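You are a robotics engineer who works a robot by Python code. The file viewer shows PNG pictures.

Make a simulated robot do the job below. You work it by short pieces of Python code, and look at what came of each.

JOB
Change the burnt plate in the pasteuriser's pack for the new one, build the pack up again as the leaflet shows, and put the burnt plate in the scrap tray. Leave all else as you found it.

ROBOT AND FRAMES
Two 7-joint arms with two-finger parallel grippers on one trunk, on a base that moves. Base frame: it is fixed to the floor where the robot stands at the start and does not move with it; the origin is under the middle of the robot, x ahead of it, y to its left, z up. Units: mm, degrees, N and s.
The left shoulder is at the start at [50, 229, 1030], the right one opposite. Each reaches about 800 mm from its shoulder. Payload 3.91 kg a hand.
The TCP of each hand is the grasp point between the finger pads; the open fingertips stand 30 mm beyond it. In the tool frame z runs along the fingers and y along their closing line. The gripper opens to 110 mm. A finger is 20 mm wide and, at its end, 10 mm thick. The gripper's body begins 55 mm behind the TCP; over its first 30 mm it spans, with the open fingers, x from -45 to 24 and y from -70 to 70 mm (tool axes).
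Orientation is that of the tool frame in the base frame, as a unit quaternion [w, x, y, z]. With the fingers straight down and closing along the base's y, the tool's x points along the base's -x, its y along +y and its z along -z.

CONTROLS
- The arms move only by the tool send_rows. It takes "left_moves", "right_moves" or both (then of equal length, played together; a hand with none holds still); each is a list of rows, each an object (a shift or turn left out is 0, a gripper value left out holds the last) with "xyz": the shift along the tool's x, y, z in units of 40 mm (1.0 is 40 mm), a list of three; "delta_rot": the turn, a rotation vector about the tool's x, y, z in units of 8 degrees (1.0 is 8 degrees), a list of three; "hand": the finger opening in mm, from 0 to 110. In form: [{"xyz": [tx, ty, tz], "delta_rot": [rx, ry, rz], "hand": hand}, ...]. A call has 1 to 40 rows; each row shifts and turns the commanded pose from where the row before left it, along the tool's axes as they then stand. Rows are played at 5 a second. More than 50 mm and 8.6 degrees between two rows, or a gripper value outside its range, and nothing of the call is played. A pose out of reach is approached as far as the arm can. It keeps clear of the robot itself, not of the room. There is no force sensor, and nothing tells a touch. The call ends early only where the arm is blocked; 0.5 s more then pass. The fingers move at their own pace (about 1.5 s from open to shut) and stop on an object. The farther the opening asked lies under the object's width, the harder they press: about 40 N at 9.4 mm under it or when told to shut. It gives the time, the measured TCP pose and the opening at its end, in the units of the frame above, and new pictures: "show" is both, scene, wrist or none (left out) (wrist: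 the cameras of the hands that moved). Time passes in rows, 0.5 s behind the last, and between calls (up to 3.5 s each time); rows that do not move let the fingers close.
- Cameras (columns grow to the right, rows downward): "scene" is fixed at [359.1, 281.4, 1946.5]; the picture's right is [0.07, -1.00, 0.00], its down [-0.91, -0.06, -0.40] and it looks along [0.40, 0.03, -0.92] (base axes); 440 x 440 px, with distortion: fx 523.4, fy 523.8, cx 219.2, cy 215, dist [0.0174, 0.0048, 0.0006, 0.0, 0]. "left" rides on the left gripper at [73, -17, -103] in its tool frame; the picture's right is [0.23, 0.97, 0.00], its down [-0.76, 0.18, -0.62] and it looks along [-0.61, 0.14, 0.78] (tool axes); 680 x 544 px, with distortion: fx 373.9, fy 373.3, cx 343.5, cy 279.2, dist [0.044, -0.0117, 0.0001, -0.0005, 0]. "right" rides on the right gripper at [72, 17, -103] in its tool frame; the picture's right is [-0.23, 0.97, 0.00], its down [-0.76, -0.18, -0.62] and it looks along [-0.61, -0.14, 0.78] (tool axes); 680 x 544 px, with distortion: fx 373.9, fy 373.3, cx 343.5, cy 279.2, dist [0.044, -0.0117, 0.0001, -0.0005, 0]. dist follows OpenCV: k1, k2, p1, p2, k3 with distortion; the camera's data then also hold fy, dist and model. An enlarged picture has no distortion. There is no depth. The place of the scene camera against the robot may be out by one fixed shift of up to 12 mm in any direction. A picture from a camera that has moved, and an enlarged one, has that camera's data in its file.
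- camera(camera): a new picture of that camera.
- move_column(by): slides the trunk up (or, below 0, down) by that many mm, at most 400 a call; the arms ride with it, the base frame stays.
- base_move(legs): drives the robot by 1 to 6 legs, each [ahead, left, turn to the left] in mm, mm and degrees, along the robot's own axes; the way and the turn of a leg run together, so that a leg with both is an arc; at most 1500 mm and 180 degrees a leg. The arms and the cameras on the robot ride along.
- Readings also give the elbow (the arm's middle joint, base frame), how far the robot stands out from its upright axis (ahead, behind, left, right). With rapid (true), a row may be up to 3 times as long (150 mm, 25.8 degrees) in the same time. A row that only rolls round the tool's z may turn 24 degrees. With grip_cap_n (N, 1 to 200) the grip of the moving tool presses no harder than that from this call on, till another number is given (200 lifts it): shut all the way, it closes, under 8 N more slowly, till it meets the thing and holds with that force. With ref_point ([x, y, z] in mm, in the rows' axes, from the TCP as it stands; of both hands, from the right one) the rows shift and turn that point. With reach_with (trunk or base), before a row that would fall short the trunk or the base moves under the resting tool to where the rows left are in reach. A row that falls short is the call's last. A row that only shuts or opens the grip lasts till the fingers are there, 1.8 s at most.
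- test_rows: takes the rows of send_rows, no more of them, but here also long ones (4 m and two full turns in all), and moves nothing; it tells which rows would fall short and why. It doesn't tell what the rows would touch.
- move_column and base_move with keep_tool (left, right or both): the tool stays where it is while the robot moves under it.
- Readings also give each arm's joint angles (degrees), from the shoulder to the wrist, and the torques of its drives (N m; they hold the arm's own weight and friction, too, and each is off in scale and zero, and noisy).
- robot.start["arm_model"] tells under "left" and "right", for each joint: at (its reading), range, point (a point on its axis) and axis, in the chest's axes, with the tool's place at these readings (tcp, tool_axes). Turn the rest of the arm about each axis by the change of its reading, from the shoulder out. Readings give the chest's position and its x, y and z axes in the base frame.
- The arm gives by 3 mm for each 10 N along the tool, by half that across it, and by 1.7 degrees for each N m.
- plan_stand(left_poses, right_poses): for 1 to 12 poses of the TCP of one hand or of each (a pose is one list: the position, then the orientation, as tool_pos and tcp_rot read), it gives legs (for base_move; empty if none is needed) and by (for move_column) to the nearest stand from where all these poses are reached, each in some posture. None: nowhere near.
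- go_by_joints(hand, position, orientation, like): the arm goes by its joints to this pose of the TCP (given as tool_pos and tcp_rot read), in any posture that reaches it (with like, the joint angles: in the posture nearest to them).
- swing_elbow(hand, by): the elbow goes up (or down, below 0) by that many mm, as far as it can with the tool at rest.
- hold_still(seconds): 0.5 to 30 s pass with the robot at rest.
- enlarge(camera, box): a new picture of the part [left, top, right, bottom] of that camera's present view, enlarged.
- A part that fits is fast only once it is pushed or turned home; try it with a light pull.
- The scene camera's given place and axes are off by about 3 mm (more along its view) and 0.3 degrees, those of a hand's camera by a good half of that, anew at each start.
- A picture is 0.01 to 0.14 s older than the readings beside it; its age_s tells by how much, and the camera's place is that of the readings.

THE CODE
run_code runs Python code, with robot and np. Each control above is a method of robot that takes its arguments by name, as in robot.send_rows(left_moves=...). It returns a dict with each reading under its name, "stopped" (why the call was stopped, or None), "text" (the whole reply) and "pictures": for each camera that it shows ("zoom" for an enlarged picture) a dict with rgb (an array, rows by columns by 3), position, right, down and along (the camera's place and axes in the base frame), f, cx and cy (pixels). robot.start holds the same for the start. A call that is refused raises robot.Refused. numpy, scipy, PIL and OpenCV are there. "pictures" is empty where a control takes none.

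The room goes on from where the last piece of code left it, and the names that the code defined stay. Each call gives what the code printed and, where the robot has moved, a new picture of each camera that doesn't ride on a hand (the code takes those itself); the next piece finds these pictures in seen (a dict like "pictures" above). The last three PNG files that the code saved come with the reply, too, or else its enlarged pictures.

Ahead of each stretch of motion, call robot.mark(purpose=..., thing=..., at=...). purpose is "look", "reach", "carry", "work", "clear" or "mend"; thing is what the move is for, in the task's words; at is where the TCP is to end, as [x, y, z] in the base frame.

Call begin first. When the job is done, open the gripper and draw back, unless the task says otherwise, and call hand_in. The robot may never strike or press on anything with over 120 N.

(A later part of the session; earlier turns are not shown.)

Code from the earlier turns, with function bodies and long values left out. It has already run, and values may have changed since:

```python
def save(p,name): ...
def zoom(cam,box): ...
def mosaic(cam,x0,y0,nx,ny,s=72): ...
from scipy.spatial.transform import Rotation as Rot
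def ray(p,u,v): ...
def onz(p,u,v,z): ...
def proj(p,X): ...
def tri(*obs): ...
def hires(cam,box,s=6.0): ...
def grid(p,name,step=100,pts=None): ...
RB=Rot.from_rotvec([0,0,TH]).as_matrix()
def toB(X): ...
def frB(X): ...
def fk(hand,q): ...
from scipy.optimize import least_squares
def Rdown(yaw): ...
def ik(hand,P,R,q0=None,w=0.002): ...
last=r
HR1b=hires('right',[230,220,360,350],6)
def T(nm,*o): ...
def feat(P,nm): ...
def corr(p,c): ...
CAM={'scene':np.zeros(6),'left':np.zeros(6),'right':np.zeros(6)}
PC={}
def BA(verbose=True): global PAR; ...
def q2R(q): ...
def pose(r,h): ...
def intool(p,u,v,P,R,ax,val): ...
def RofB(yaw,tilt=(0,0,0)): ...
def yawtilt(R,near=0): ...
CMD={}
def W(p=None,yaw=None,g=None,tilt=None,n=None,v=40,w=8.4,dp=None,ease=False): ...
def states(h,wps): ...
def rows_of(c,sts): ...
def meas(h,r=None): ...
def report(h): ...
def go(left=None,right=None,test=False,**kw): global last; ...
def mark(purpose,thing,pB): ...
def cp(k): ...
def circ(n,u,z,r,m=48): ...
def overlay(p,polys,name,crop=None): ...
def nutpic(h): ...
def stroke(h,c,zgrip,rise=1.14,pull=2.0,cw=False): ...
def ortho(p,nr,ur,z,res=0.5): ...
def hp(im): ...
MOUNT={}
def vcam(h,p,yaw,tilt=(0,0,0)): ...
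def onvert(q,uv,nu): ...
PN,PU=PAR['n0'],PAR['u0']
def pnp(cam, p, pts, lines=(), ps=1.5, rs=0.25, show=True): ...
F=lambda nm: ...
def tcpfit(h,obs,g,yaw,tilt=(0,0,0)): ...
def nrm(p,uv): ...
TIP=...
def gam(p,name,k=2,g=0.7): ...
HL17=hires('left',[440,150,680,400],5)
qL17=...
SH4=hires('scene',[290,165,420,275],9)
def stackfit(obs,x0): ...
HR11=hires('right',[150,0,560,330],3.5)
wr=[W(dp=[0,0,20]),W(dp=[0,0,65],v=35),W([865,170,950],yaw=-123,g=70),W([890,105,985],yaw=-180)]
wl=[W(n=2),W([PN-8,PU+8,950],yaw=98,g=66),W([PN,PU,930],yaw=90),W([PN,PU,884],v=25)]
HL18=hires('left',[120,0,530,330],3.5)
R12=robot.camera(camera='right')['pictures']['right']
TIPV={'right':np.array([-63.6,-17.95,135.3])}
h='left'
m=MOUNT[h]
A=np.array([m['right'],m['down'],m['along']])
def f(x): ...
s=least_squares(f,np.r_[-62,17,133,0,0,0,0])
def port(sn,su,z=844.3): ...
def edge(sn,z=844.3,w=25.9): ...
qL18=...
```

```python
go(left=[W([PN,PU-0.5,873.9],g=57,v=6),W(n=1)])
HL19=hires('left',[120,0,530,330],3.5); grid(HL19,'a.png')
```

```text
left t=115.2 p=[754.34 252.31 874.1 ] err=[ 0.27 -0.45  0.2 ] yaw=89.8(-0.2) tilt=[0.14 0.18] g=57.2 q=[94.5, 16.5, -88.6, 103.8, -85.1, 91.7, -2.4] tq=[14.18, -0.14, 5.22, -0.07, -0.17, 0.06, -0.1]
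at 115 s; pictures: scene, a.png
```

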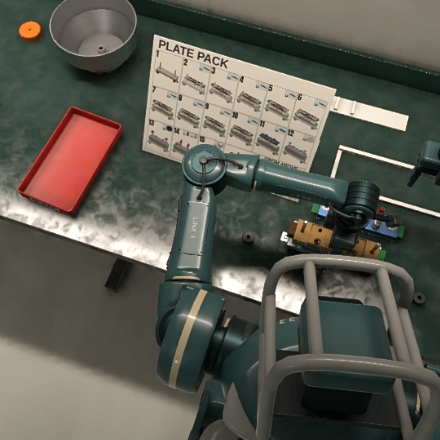

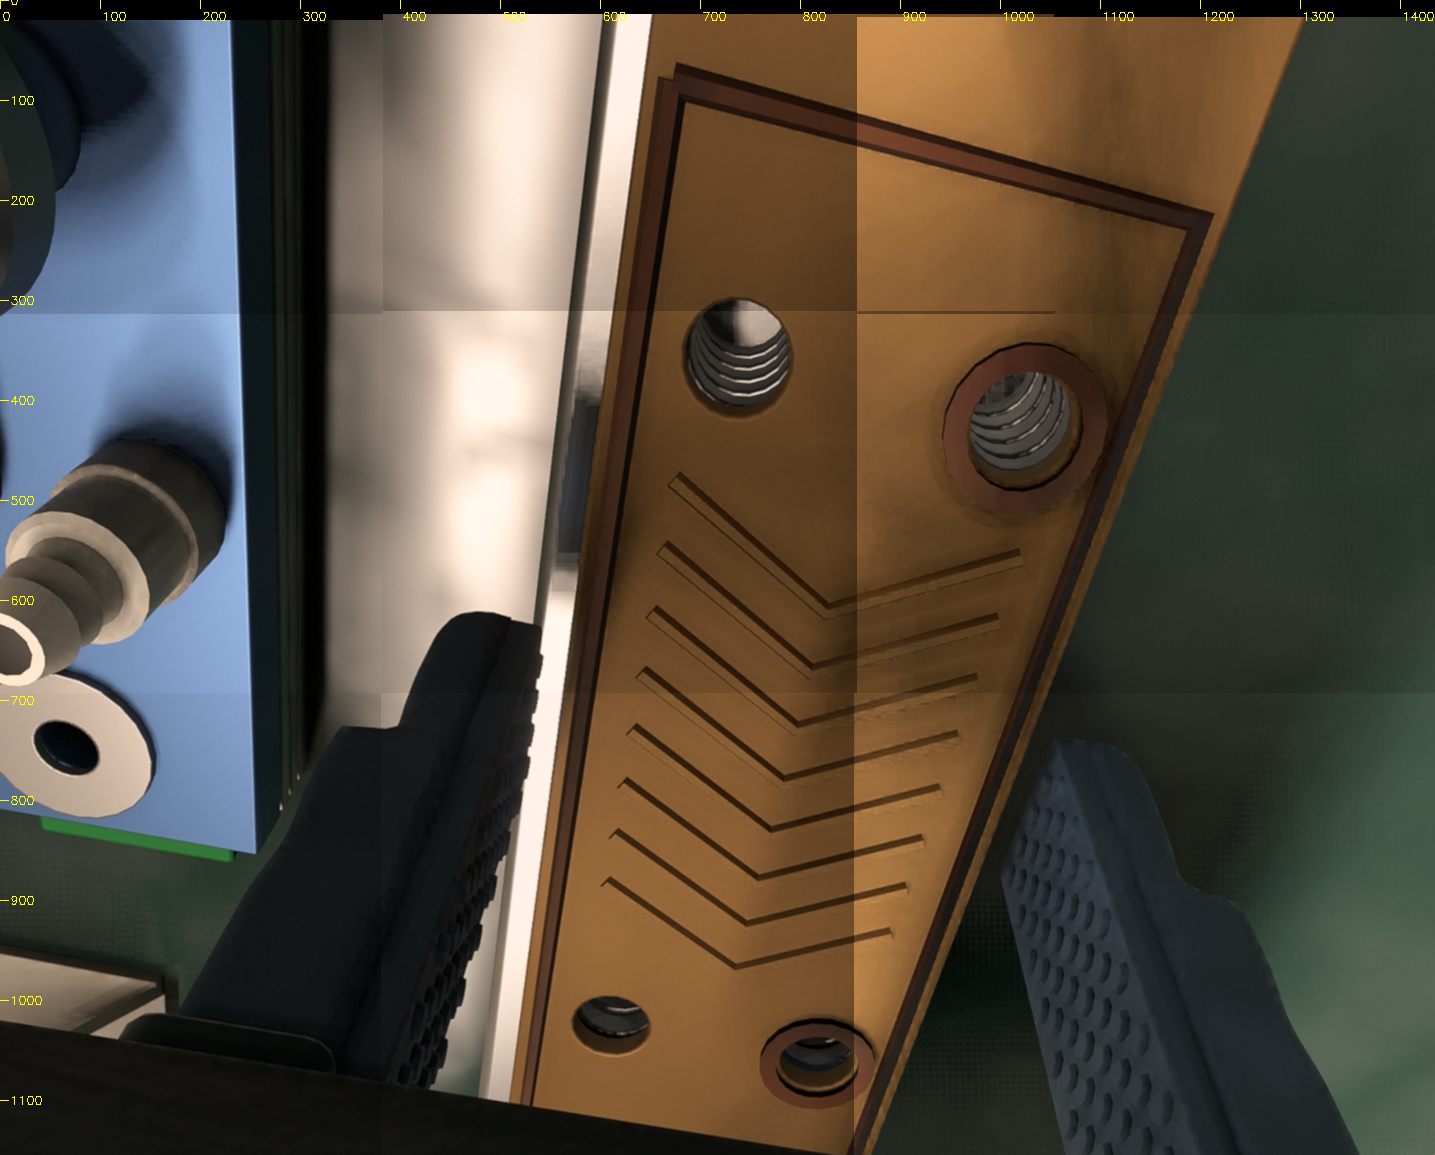

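```python
qL19=pnp('left',HL19,[(port(1,-1),(738,358)),(port(-1,-1,845.3),(1024,429)),(port(1,1),(611,1024)),(port(-1,1,845.3),(817,1064))],
  [(*edge(1),(651,30)),(*edge(1),(511,1095)),(*edge(-1),(1300,30)),(*edge(-1),(877,1140))],ps=2.5)
tcpfit('left',[(qL19,1,-1,(541,626)),(qL19,1,1,(1053,738))],57+1.94,90)
print(toB(qL19['position'])+RB.T@RofB(90)@(TIPV['left']-[10,0,0]))
HR13=hires('right',[480,0,630,90],6); grid(HR13,'a.png')
HR14=hires('right',[60,100,380,370],4); grid(HR14,'b.png')
```

```text
pnp left [ 0.34 -0.01  1.79  0.1  -0.08  0.14] res [-0.  -0.3 -0.1  0.4  0.8  0.2  0.4 -0.3 -0.1 -0.6  0.3 -0.7]
tcp [754.06 253.53 871.11] vs cmd [-0.01  0.77 -2.79] [-0.5  2.5  0.6 -2.7]
[752.89 253.3  842.05]
at 115 s; pictures: a.png, b.png
```

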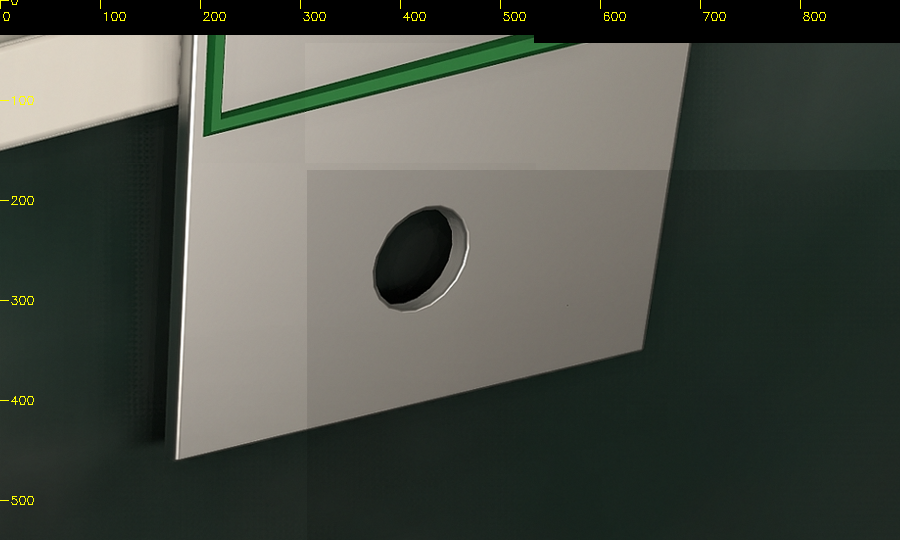

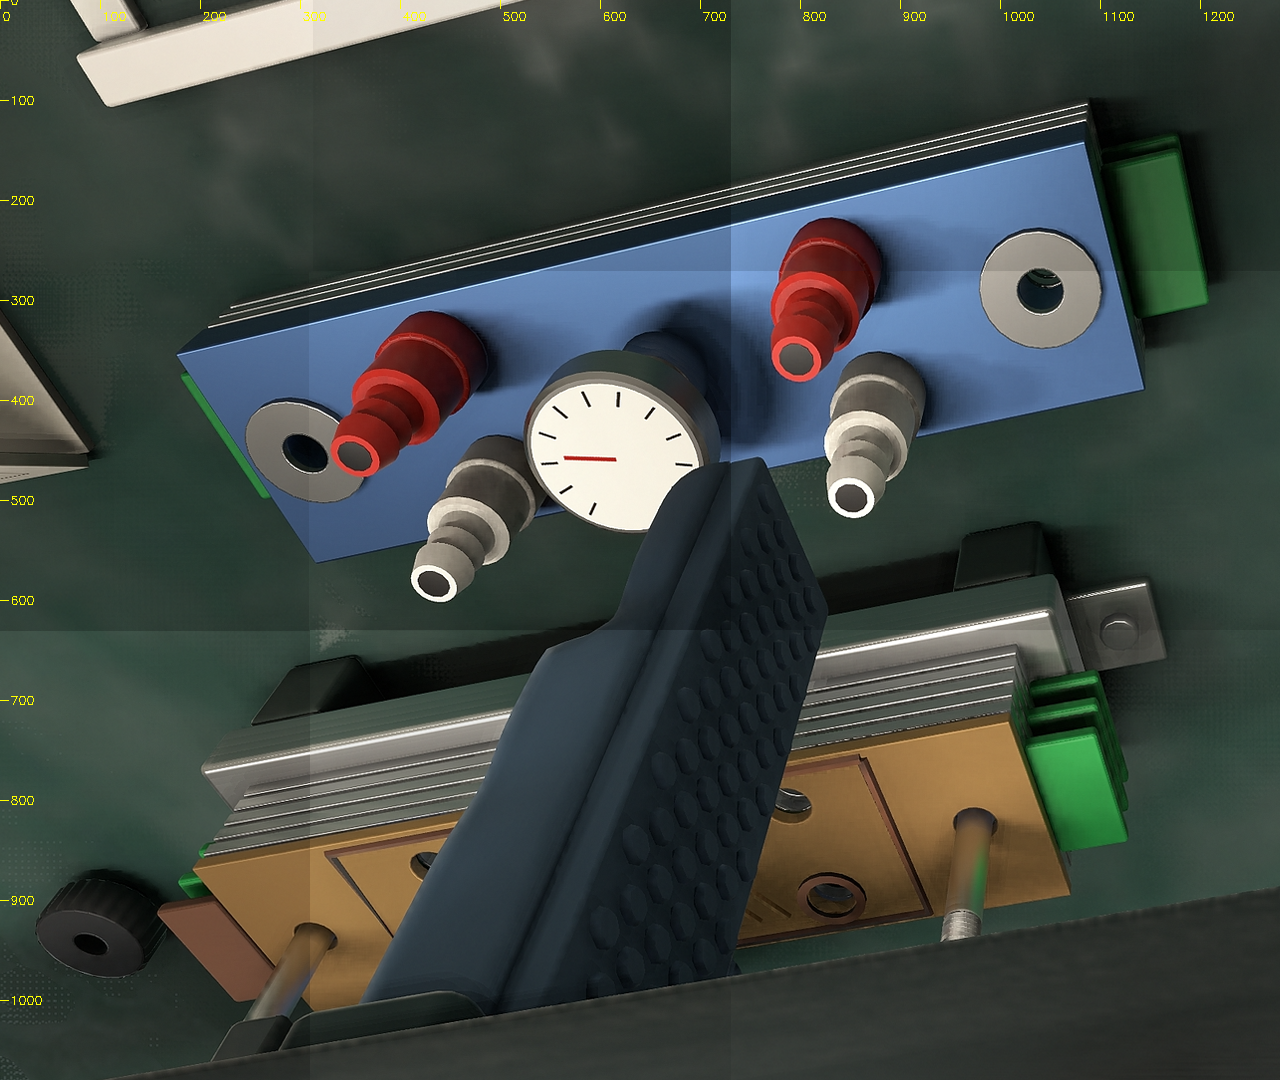

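```python
go(left=[W([PN-0.3,PU-0.5,873.9]),W(g=0)])
mark('carry','burnt plate',[790,925,830])
go(left=[W(dp=[0,0,8],v=4)])
HR15=hires('right',[60,220,380,370],4); grid(HR15,'b.png')
HL20=hires('left',[120,0,530,330],3.5); grid(HL20,'a.png')
```

```text
left t=116.2 p=[753.6  251.59 875.7 ] err=[-0.17 -1.17  1.8 ] yaw=89.8(-0.2) tilt=[0.16 0.02] g=50.8 q=[94.5, 16.5, -88.6, 103.9, -85.1, 91.7, -2.3] tq=[14.09, -0.38, 5.46, -0.01, 0.14, -0.01, -0.08]
left t=116.9 p=[753.24 252.53 882.9 ] err=[-0.52 -0.23  1.  ] yaw=89.8(-0.2) tilt=[0.14 0.18] g=50.8 q=[95.2, 16.5, -87.9, 103.7, -84.3, 92.4, -2.3] tq=[14.8, -0.14, 5.52, -0.5, -0.04, 0.07, -0.11]
at 117 s; pictures: scene, b.png, a.png
```

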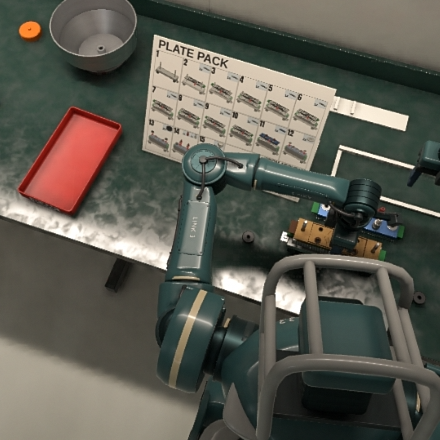

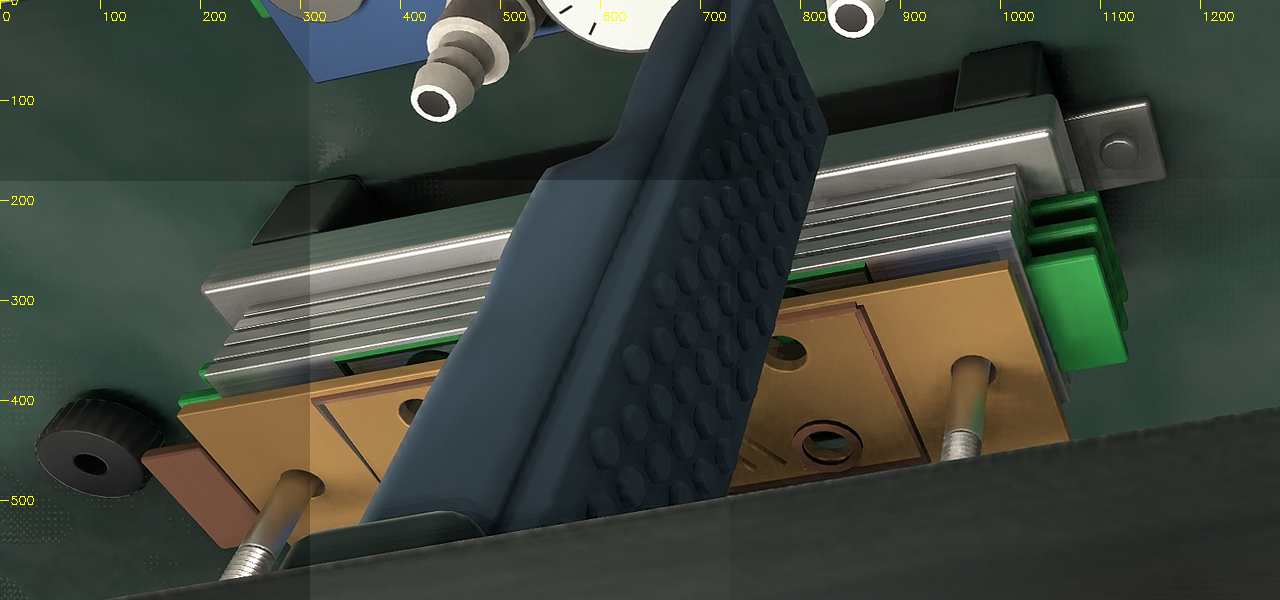

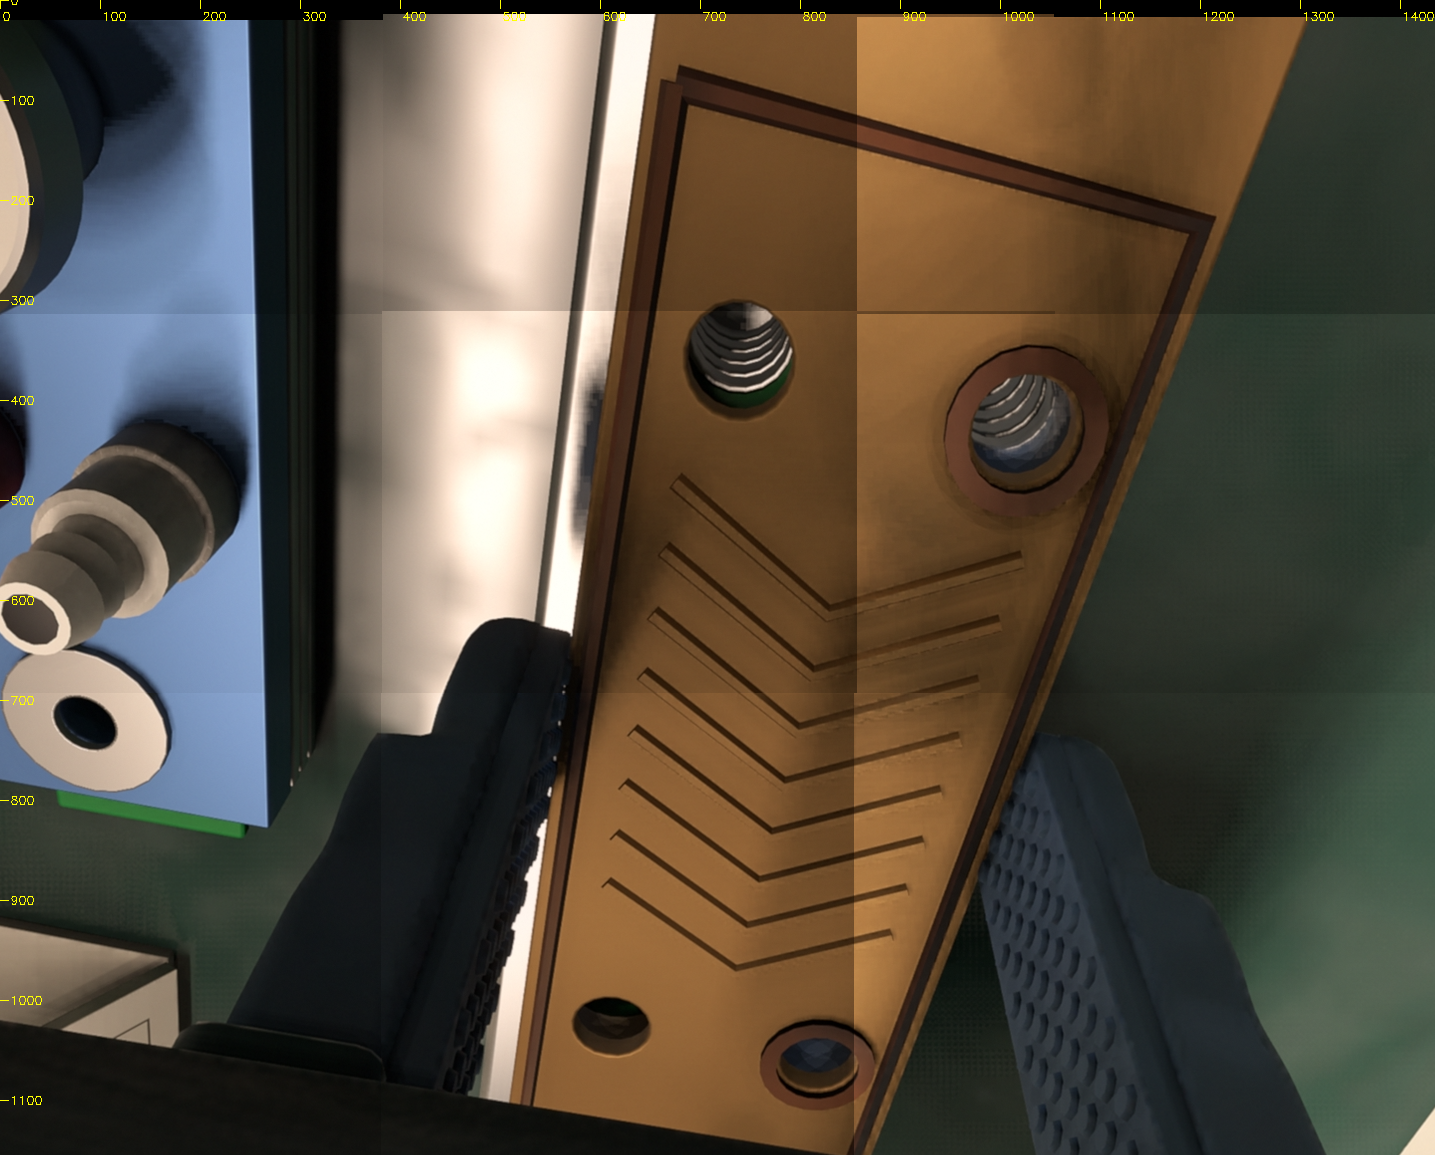

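```python
HT=hires('scene',[10,95,135,225],7); grid(HT,'a.png')
qa=corr(HR1b,CAM['right']+PC['HR1']); qb=corr(HR13,CAM['right'])
def plate_pt(x,l):
    c,s=np.cos(np.radians(x[3])),np.sin(np.radians(x[3]))
    return np.array([x[0]+c*l[0]-s*l[1],x[1]+s*l[0]+c*l[1],x[2]+l[2]])
def platefit(obs,x0,lines=()):
    def f(x):
        res=[proj(q,frB(plate_pt(x,l)))[0]-uv for q,l,uv in obs]
        for q,l0,l1,uv in lines:
            a,b=proj(q,frB(np.array([plate_pt(x,l0),plate_pt(x,l1)]))); d=(b-a)/np.linalg.norm(b-a); e=np.array(uv)-a; res.append([d[0]*e[1]-d[1]*e[0]])
        return np.concatenate(res)
    s=least_squares(f,x0); print('plate n,u,ztop,yaw',s.x,s.fun.round(1)); return s.x
oa=[(qa,(-95,-25.7,0),(134,169)),(qa,(-95,25.7,0),(384,117)),(qa,(-80,0,0),(283,204)),(qa,(-42,-14,0),(282,362)),(qa,(-42,14,1),(409,340)),(qa,(42,-14,0),(406,637)),(qa,(42,14,1),(522,619))]
ob=[(qb,(-95,25.7,0),(177,459)),(qb,(-95,-25.7,0),(643,349)),(qb,(-80,0,0),(421,258))]
platefit(oa,[980,-45,795,0]); platefit(ob,[980,-45,795,0]); NPL=platefit(oa+ob,[980,-45,795,0])
```

```text
plate n,u,ztop,yaw [982.35 -37.17 791.51   0.23] [-0.1 -0.4 -0.9 -0.7  0.7  0.4  0.5  0.4  0.3  0.6  0.  -0.6 -0.5  0.3]
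plate n,u,ztop,yaw [980.4  -35.27 792.73   0.17] [ 0.2  0.9 -0.7  0.3  0.5 -1.1]
plate n,u,ztop,yaw [980.53 -36.04 793.68  -0.3 ] [ 3.4 -4.7  5.3 -3.5  5.1 -2.5  2.8 -1.5  3.8 -0.5 -0.4 -0.1  0.1  1.5
  3.  -0.8  3.3  2.4  5.3 -1.7]
at 117 s; pictures: a.png
```

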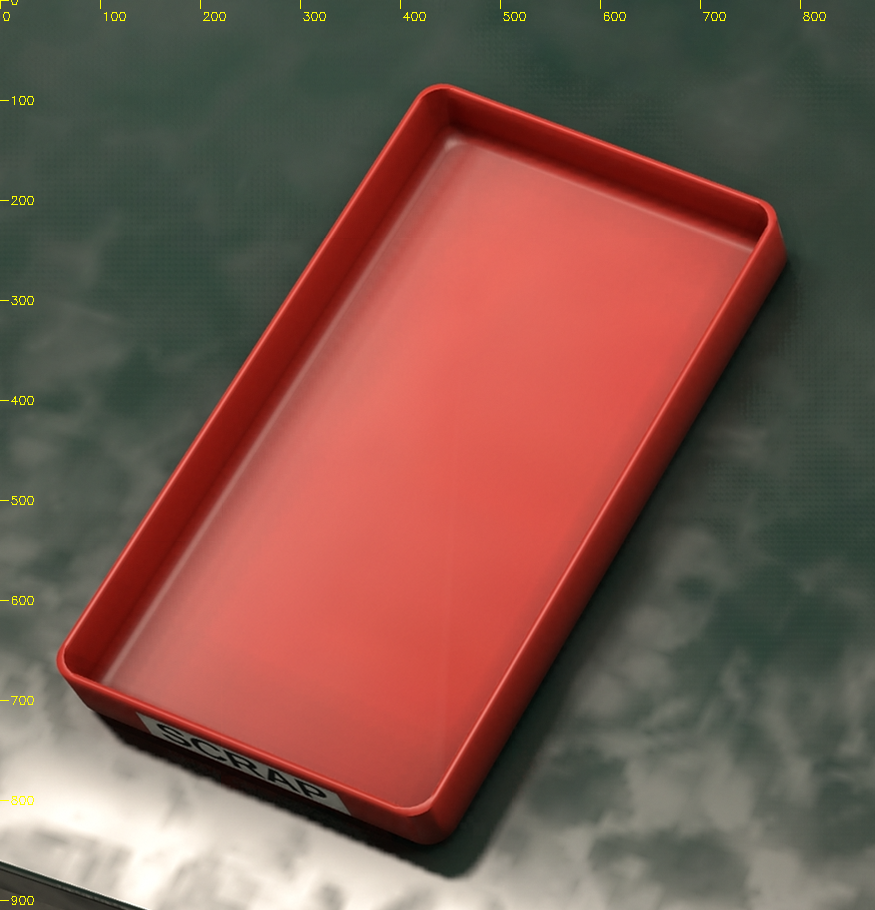

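```python
qT=corr(HT,CAM['scene'])
cs=[toB(onz(qT,*uv,806)) for uv in [(430,78),(783,208),(424,820),(52,668)]]; print(cs,np.mean(cs,0))
print(toB(onz(qT,790,262,776)),toB(onz(qT,437,850,776)),toB(onz(qT,452,132,779)))
d=(cs[0]+cs[1]-cs[2]-cs[3]); TYAW=np.degrees(np.arctan2(d[1],d[0])); print(TYAW)
TC=np.mean(cs,0)
for dn,du in ((0,0),(-5,-20)):
    print(ik('left',np.array([TC[0]+dn,TC[1]+du,812])-toB(last['chest position']),Rdown(180+TYAW),last['left_joint angles']))
print(ik('right',np.array([981,-36,820])-toB(last['chest position']),Rdown(-180),last['right_joint angles']))
```

```text
[array([916.64, 998.38, 806.  ]), array([906.21, 850.34, 806.  ]), array([638.6 , 869.21, 806.  ]), array([ 649.51, 1016.72,  806.  ])] [777.74 933.66 806.  ]
[901.6  851.05 776.  ] [639.28 873.1  776.  ] [912.07 994.66 779.  ]
-3.9803702373264014
(array([ 87.31,  74.75, -92.9 ,  47.65, -86.81,  85.47, -31.2 ]), np.float64(0.00013633587008898306))
(array([ 87.9 ,  78.37, -93.39,  56.85, -87.36,  85.21, -25.61]), np.float64(8.704812977082672e-05))
(array([ 102.68,   28.1 , -125.57,   52.48,  -62.31,   74.6 ,   17.02]), np.float64(0.00010580174182400796))
at 117 s; pictures: none, as the robot has not moved
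```

```python
wl=[W([PN-0.3,PU-0.5,940],v=12),W([756,275,958],v=25),W([765,560,950],yaw=130,v=45),W([783,900,900],yaw=172,v=45),W([785,930,855],yaw=176,v=30),W([785,932,824],v=16),W([785,932,814],v=5),W(n=1)]
wr=[W(n=4),W([960,-10,940],v=25),W([NPL[0],NPL[1],890],v=20),W([NPL[0],NPL[1],842],v=16)]
go(left=wl,right=wr,test=True)
go(left=wl,right=wr)
L21=robot.camera(camera='left')['pictures']['left']; grid(L21,'a.png')
HR16=hires('right',[150,0,560,340],3.5); grid(HR16,'b.png')
```

```text
29 rows every row is in reach
left t=122.8 p=[786.26 930.81 814.8 ] err=[ 1.26 -1.19  0.8 ] yaw=175.9(-0.1) tilt=[-0.14  0.22] g=50.8 q=[84.6, 73.2, -87.4, 45.3, -89.3, 87.3, -31.8] tq=[10.9, 1.51, 3.8, -0.06, -0.05, 0.02, -0.14]
right t=122.8 p=[980.54 -31.41 841.3 ] err=[ 0.01  4.63 -0.7 ] yaw=-179.5(+0.5) tilt=[ 0.02 -0.11] g=69.9 q=[104.5, 27.0, -125.2, 52.3, -61.8, 76.4, 16.9] tq=[14.98, -1.17, 3.31, -3.82, -0.02, -0.03, -0.03]
at 123 s; pictures: scene, a.png, b.png
```

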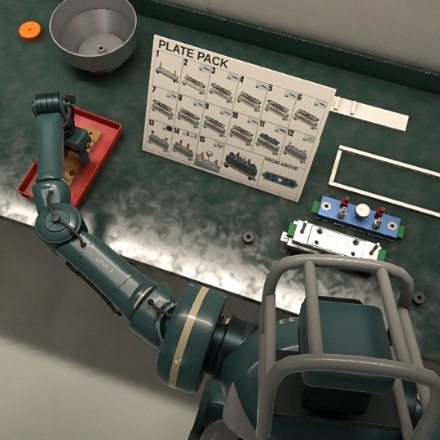

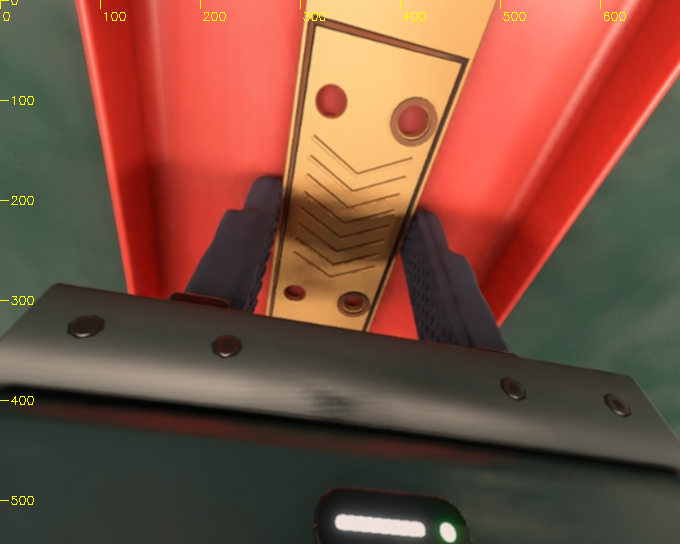

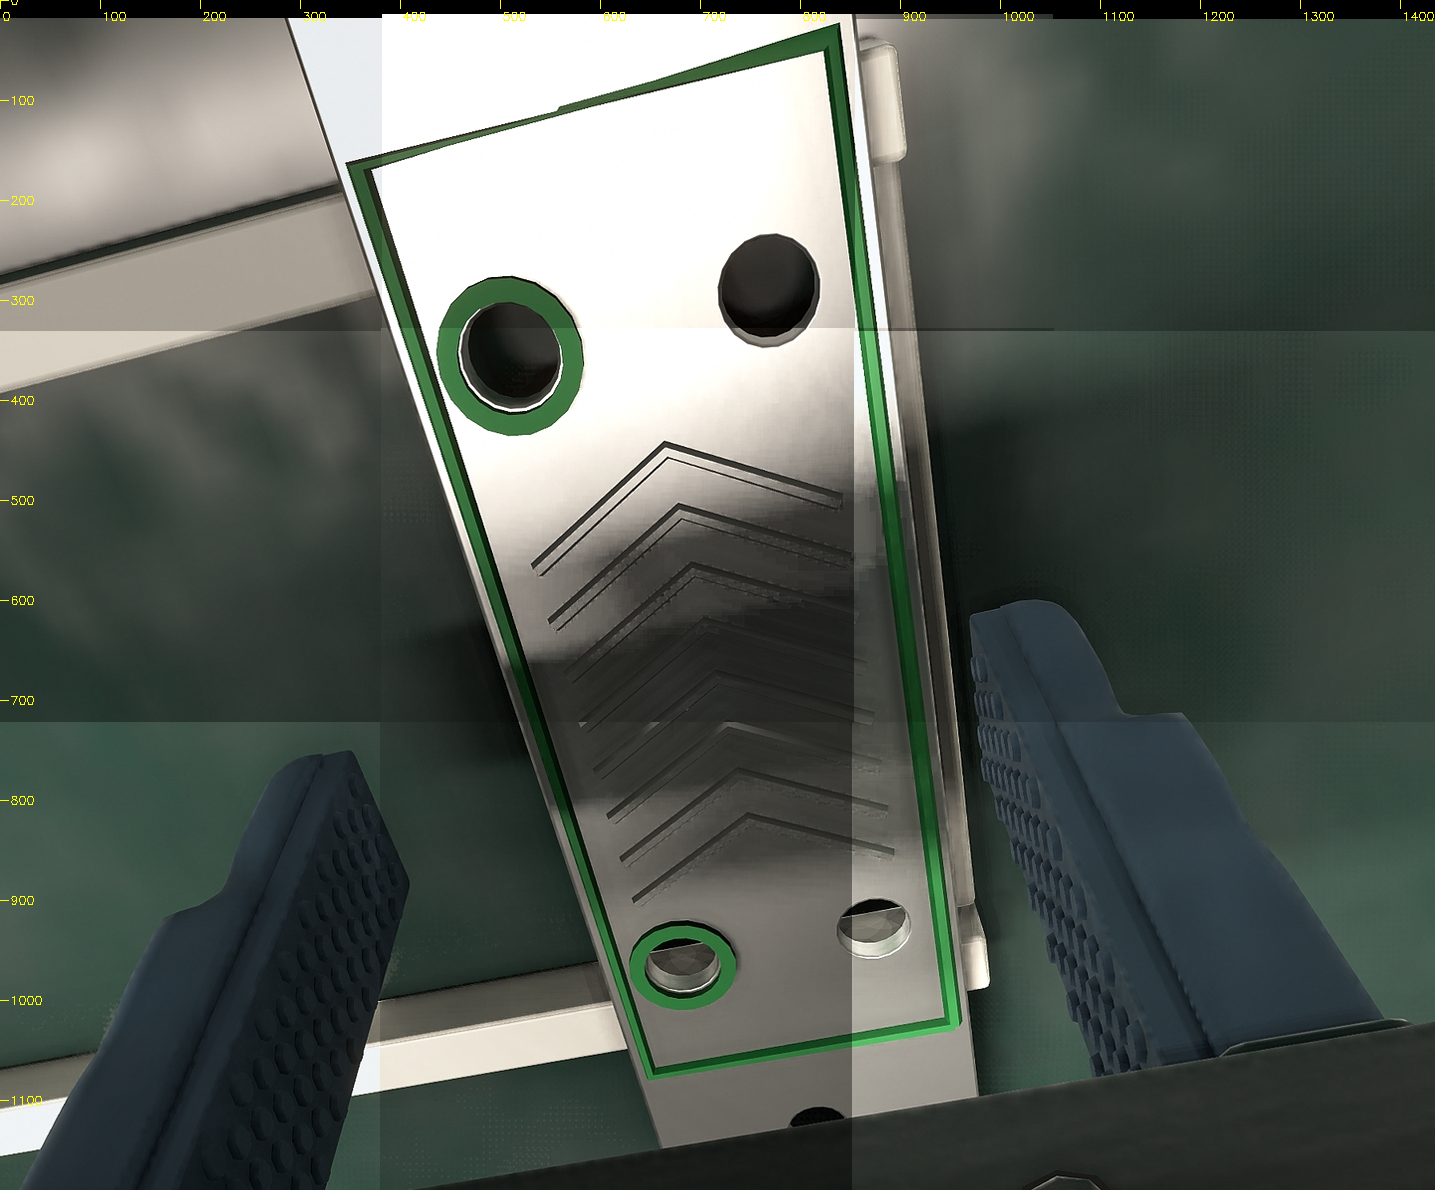

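```python
def platefit2(q,pts,lines,x0):
    # level plate with small free tilt; returns pose in the picture's frame
    def X(x,l): return x[:3]+Rot.from_euler('zyx',[x[3],x[4],x[5]],degrees=True).as_matrix()@np.array(l,float)
    def f(x):
        res=[(proj(q,frB(X(x,l)))[0]-uv)/1.0 for l,uv in pts]
        for l0,l1,uv in lines:
            a,b=proj(q,frB(np.array([X(x,l0),X(x,l1)]))); d=(b-a)/np.linalg.norm(b-a); e=np.array(uv)-a; res.append([d[0]*e[1]-d[1]*e[0]])
        return np.r_[np.concatenate(res),x[4:]/0.3]
    s=least_squares(f,np.r_[x0,0,0]); print('plate',s.x,s.fun.round(1)); return s.x
def tip_from_cam(h,q):
    m=MOUNT[h]; A=np.array([m['right'],m['down'],m['along']]); Rw=np.array([q['right'],q['down'],q['along']]).T@A
    P=np.array(q['position'])+Rw@(TIPV[h]-[10,0,0]); y,t=yawtilt(Rw,CMD[h]['yaw']); return toB(P),y,t
q16=corr(HR16,CAM['right'])
EL=((-90,25.9,0),(90,25.9,0)); ER=((-90,-25.9,0),(90,-25.9,0))
X16=platefit2(q16,[((42,14,1),(510,356)),((-42,14,1),(683,965)),((42,-14,0),(769,290)),((-42,-14,0),(874,928))],[(*EL,(288,20)),(*EL,(662,1146)),(*ER,(856,20)),(*ER,(978,1095))],[981,-36,792,0])
print(tip_from_cam('right',q16), CMD['right'])
```

```text
plate [977.98 -35.38 792.23   0.14   0.07  -0.22] [ 0.9  0.2 -0.2  0.1  0.4  0.   0.1 -1.   0.6  1.4  0.2 -0.8  0.2 -0.7]
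(array([976.63, -29.01, 807.78]), np.float64(-179.4562957756903), array([-0.11, -0.31,  0.  ])) {'p': array([980.53, -36.04, 842.  ]), 'yaw': -180.0, 'tilt': array([0., 0., 0.]), 'g': 70}
at 123 s; pictures: none, as the robot has not moved
```

```python
mark('carry','burnt plate',[785,932,812])
go(left=[W([785,932,811.5],v=1.5),W(g=68)])
wl=[W(dp=[0,0,25]),W([780,915,885],yaw=184,v=35),W([720,600,955],yaw=222,g=44,v=45),W([632,378,952],yaw=256,v=45)]
c=CMD['right']['p']
wr=[W(c+[1.4,-6.4,-8],yaw=-180.4,g=64,n=3),W(dp=[0,0,-11.0],v=4)]
go(left=wl,right=wr,test=True)
mark('reach','new plate',c+[1.4,-6.4,-19])
go(left=wl,right=wr)
HR17=hires('right',[150,0,560,340],3.5); grid(HR17,'b.png')
```

```text
left t=123.7 p=[785.66 932.62 813.9 ] err=[0.66 0.62 2.4 ] yaw=175.9(-0.1) tilt=[-0.14  0.22] g=68.0 q=[84.3, 73.0, -87.4, 44.7, -89.1, 86.9, -32.2] tq=[10.56, 1.75, 3.35, 0.23, -0.15, 0.07, -0.11]
17 rows every row is in reach
left t=127.8 p=[636.4 378.6 952.1] err=[4.4 0.6 0.1] yaw=256.1(+0.1) tilt=[0. 0.] g=44.3 q=[109.9, 42.3, -82.6, 136.1, -64.8, 93.5, 171.9] tq=[10.74, -0.47, 3.53, -2.27, -0.03, 0.15, -0.08]
right t=127.8 p=[984.72 -37.63 821.5 ] err=[ 2.78  4.81 -1.5 ] yaw=-180.0(+0.4) tilt=[ 0.03 -0.23] g=63.7 q=[102.1, 26.9, -125.1, 50.2, -62.1, 75.2, 15.9] tq=[15.71, -1.05, 3.3, -3.59, 0.0, -0.07, -0.06]
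at 128 s; pictures: scene, b.png
```

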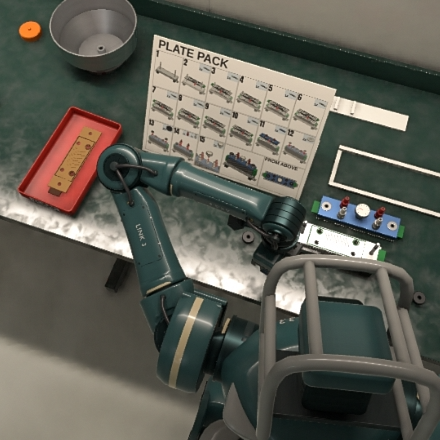

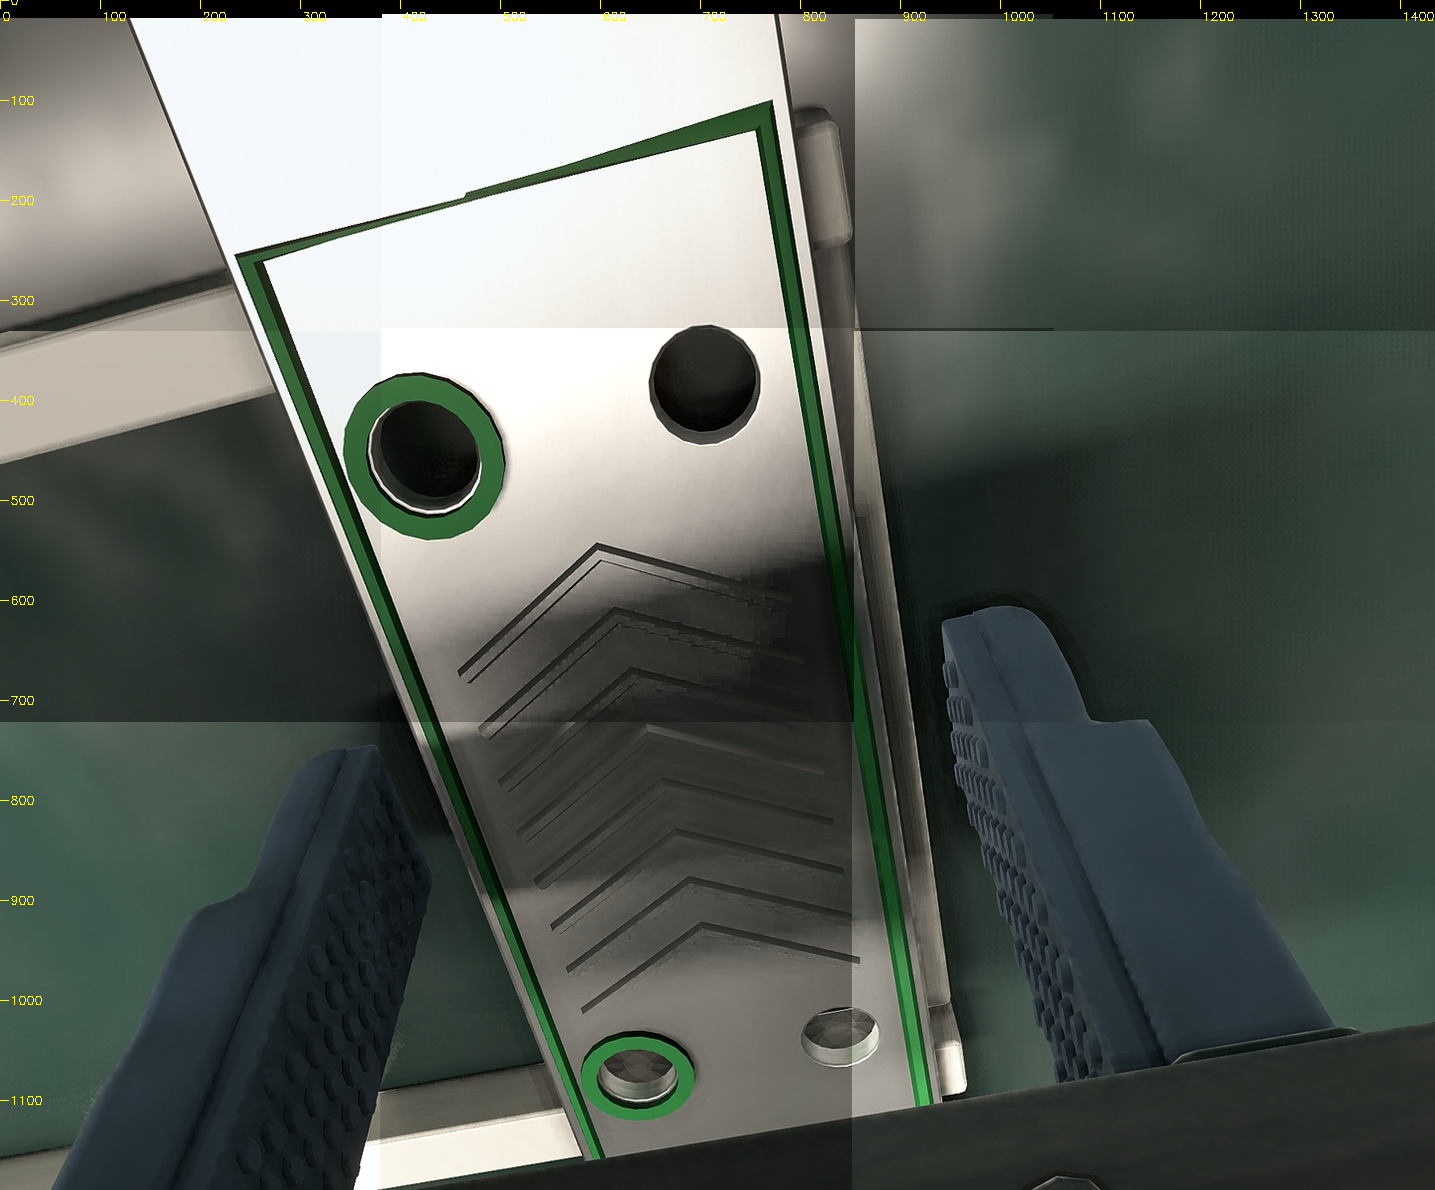

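```python
q17=corr(HR17,CAM['right'])
X17=platefit2(q17,[((42,14,1),(425,456)),((-42,14,1),(638,1076)),((42,-14,0),(705,385)),((-42,-14,0),(840,1037))],[(*EL,(130,20)),(*EL,(585,1158)),(*ER,(778,20)),(*ER,(942,1100))],[981,-36,792,0])
t=tip_from_cam('right',q17); print(t, 'tip - plate',t[0]-X17[:3])
```

```text
plate [978.93 -35.34 792.1    0.18   0.13  -0.31] [ 0.4  0.9 -0.1 -0.  -0.  -0.5  0.9 -1.   0.1  1.3 -0.1  0.   0.4 -1. ]
(array([980.72, -36.42, 789.13]), np.float64(-179.92732361707687), array([-0.18, -0.33,  0.  ])) tip - plate [ 1.79 -1.08 -2.97]
at 128 s; pictures: none, as the robot has not moved
```

```python
go(right=[W(dp=[-1.0,0.8,-0.3]),W(g=0)])
HR18a=hires('right',[150,0,560,340],3.5)
mark('carry','new plate',[PN,PU,875])
go(right=[W(dp=[0,0,8],v=8),W(dp=[-5,0,32],v=20)])
HR18=hires('right',[150,0,560,340],3.5); grid(HR18,'b.png')
```

```text
right t=128.8 p=[984.61 -37.25 821.8 ] err=[ 3.68  4.39 -0.9 ] yaw=-180.0(+0.4) tilt=[ 0.03 -0.23] g=50.8 q=[102.1, 26.9, -125.1, 50.2, -62.1, 75.2, 16.0] tq=[15.19, -1.3, 3.32, -4.28, 0.0, -0.05, -0.05]
right t=129.9 p=[977.53 -38.65 860.5 ] err=[ 1.6   2.99 -2.2 ] yaw=-180.0(+0.4) tilt=[ 0.03 -0.23] g=50.8 q=[106.6, 28.3, -124.4, 53.0, -62.2, 78.7, 17.1] tq=[16.1, -0.92, 3.21, -3.68, -0.04, -0.04, 0.01]
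at 130 s; pictures: scene, b.png
```

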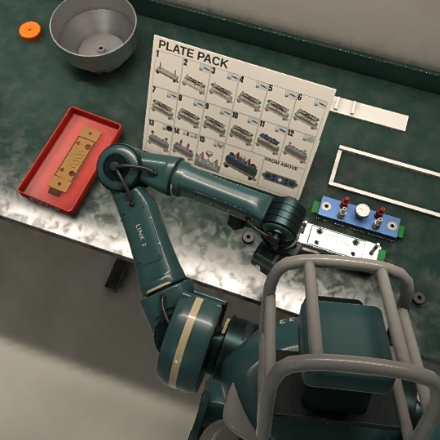

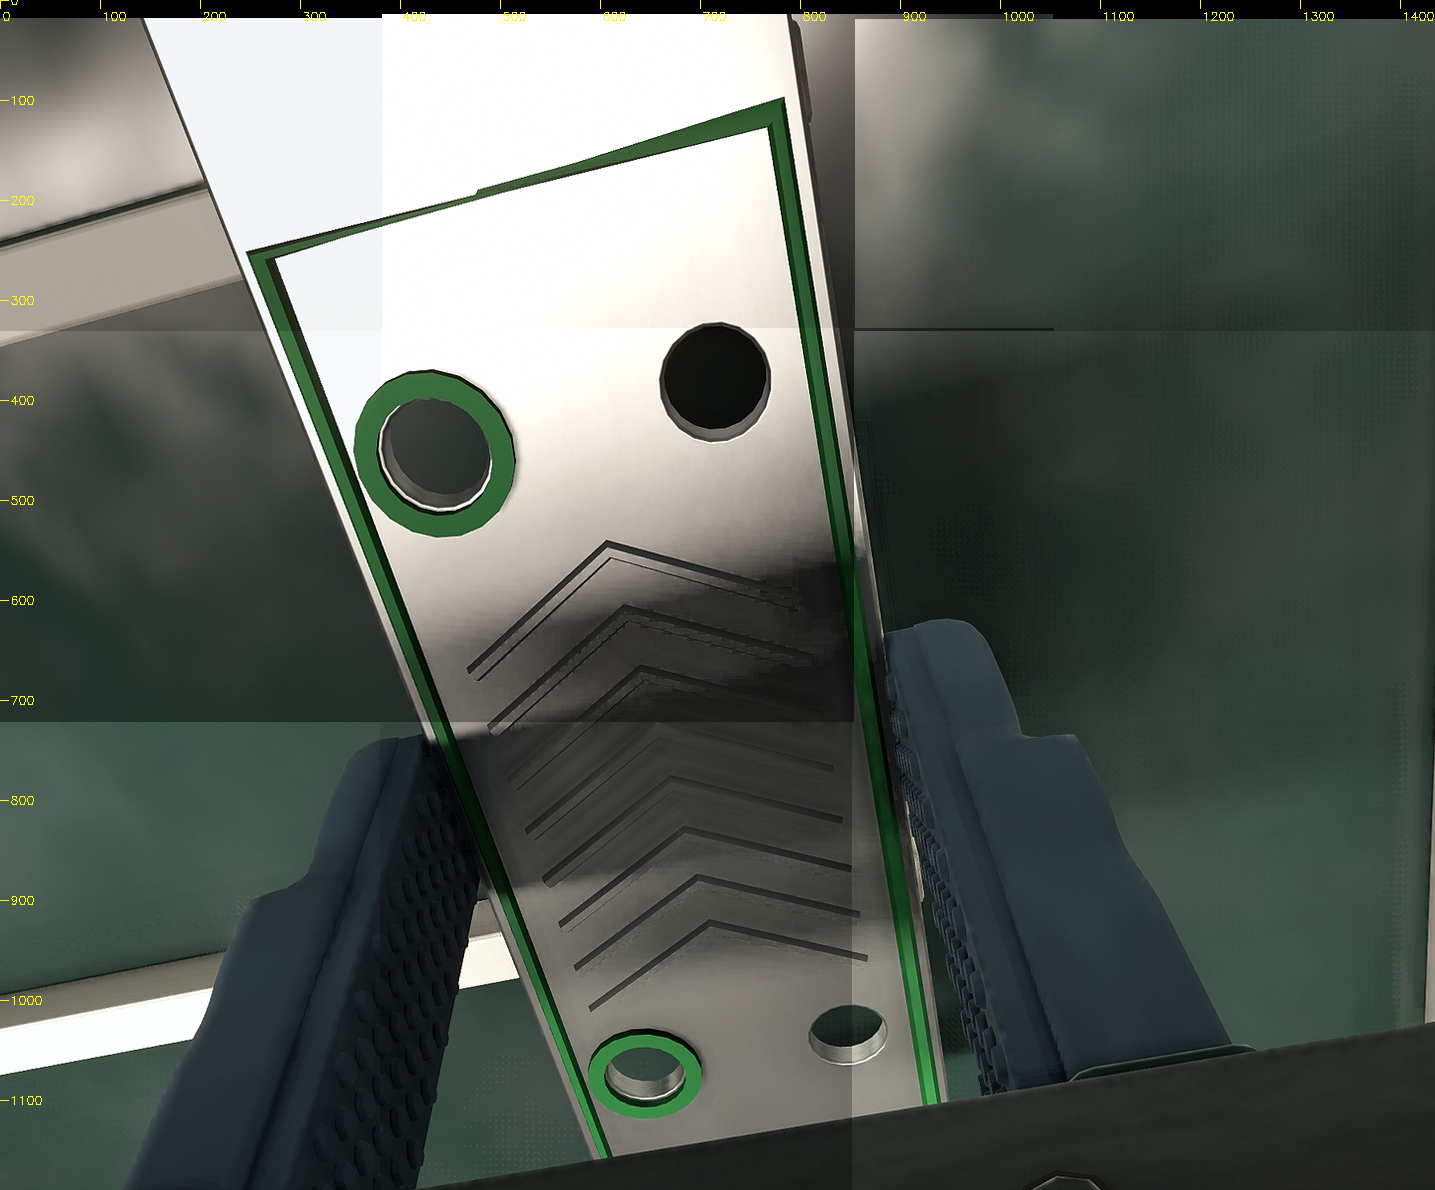

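```python
wr=[W([940,10,925],yaw=-160,v=35),W([790,220,958],yaw=-100,v=35),W([PN+0.3,PU,952],yaw=-90.1,v=20),W([PN+0.3,PU,938],v=8),W(n=1)]
go(right=wr,test=True)
go(right=wr)
HL22=hires('left',[440,130,680,400],5); grid(HL22,'a.png')
SH5=hires('scene',[285,175,410,270],10); grid(SH5,'b.png')
```

```text
17 rows every row is in reach
right t=133.3 p=[751.96 255.7  937.7 ] err=[-2.4   2.45 -0.3 ] yaw=-89.8(+0.3) tilt=[-0.09  0.07] g=50.8 q=[119.8, 14.1, -104.9, 101.3, -62.5, 78.6, -10.1] tq=[11.93, 0.58, 4.39, -3.78, -0.1, -0.08, 0.05]
at 133 s; pictures: scene, a.png, b.png
```

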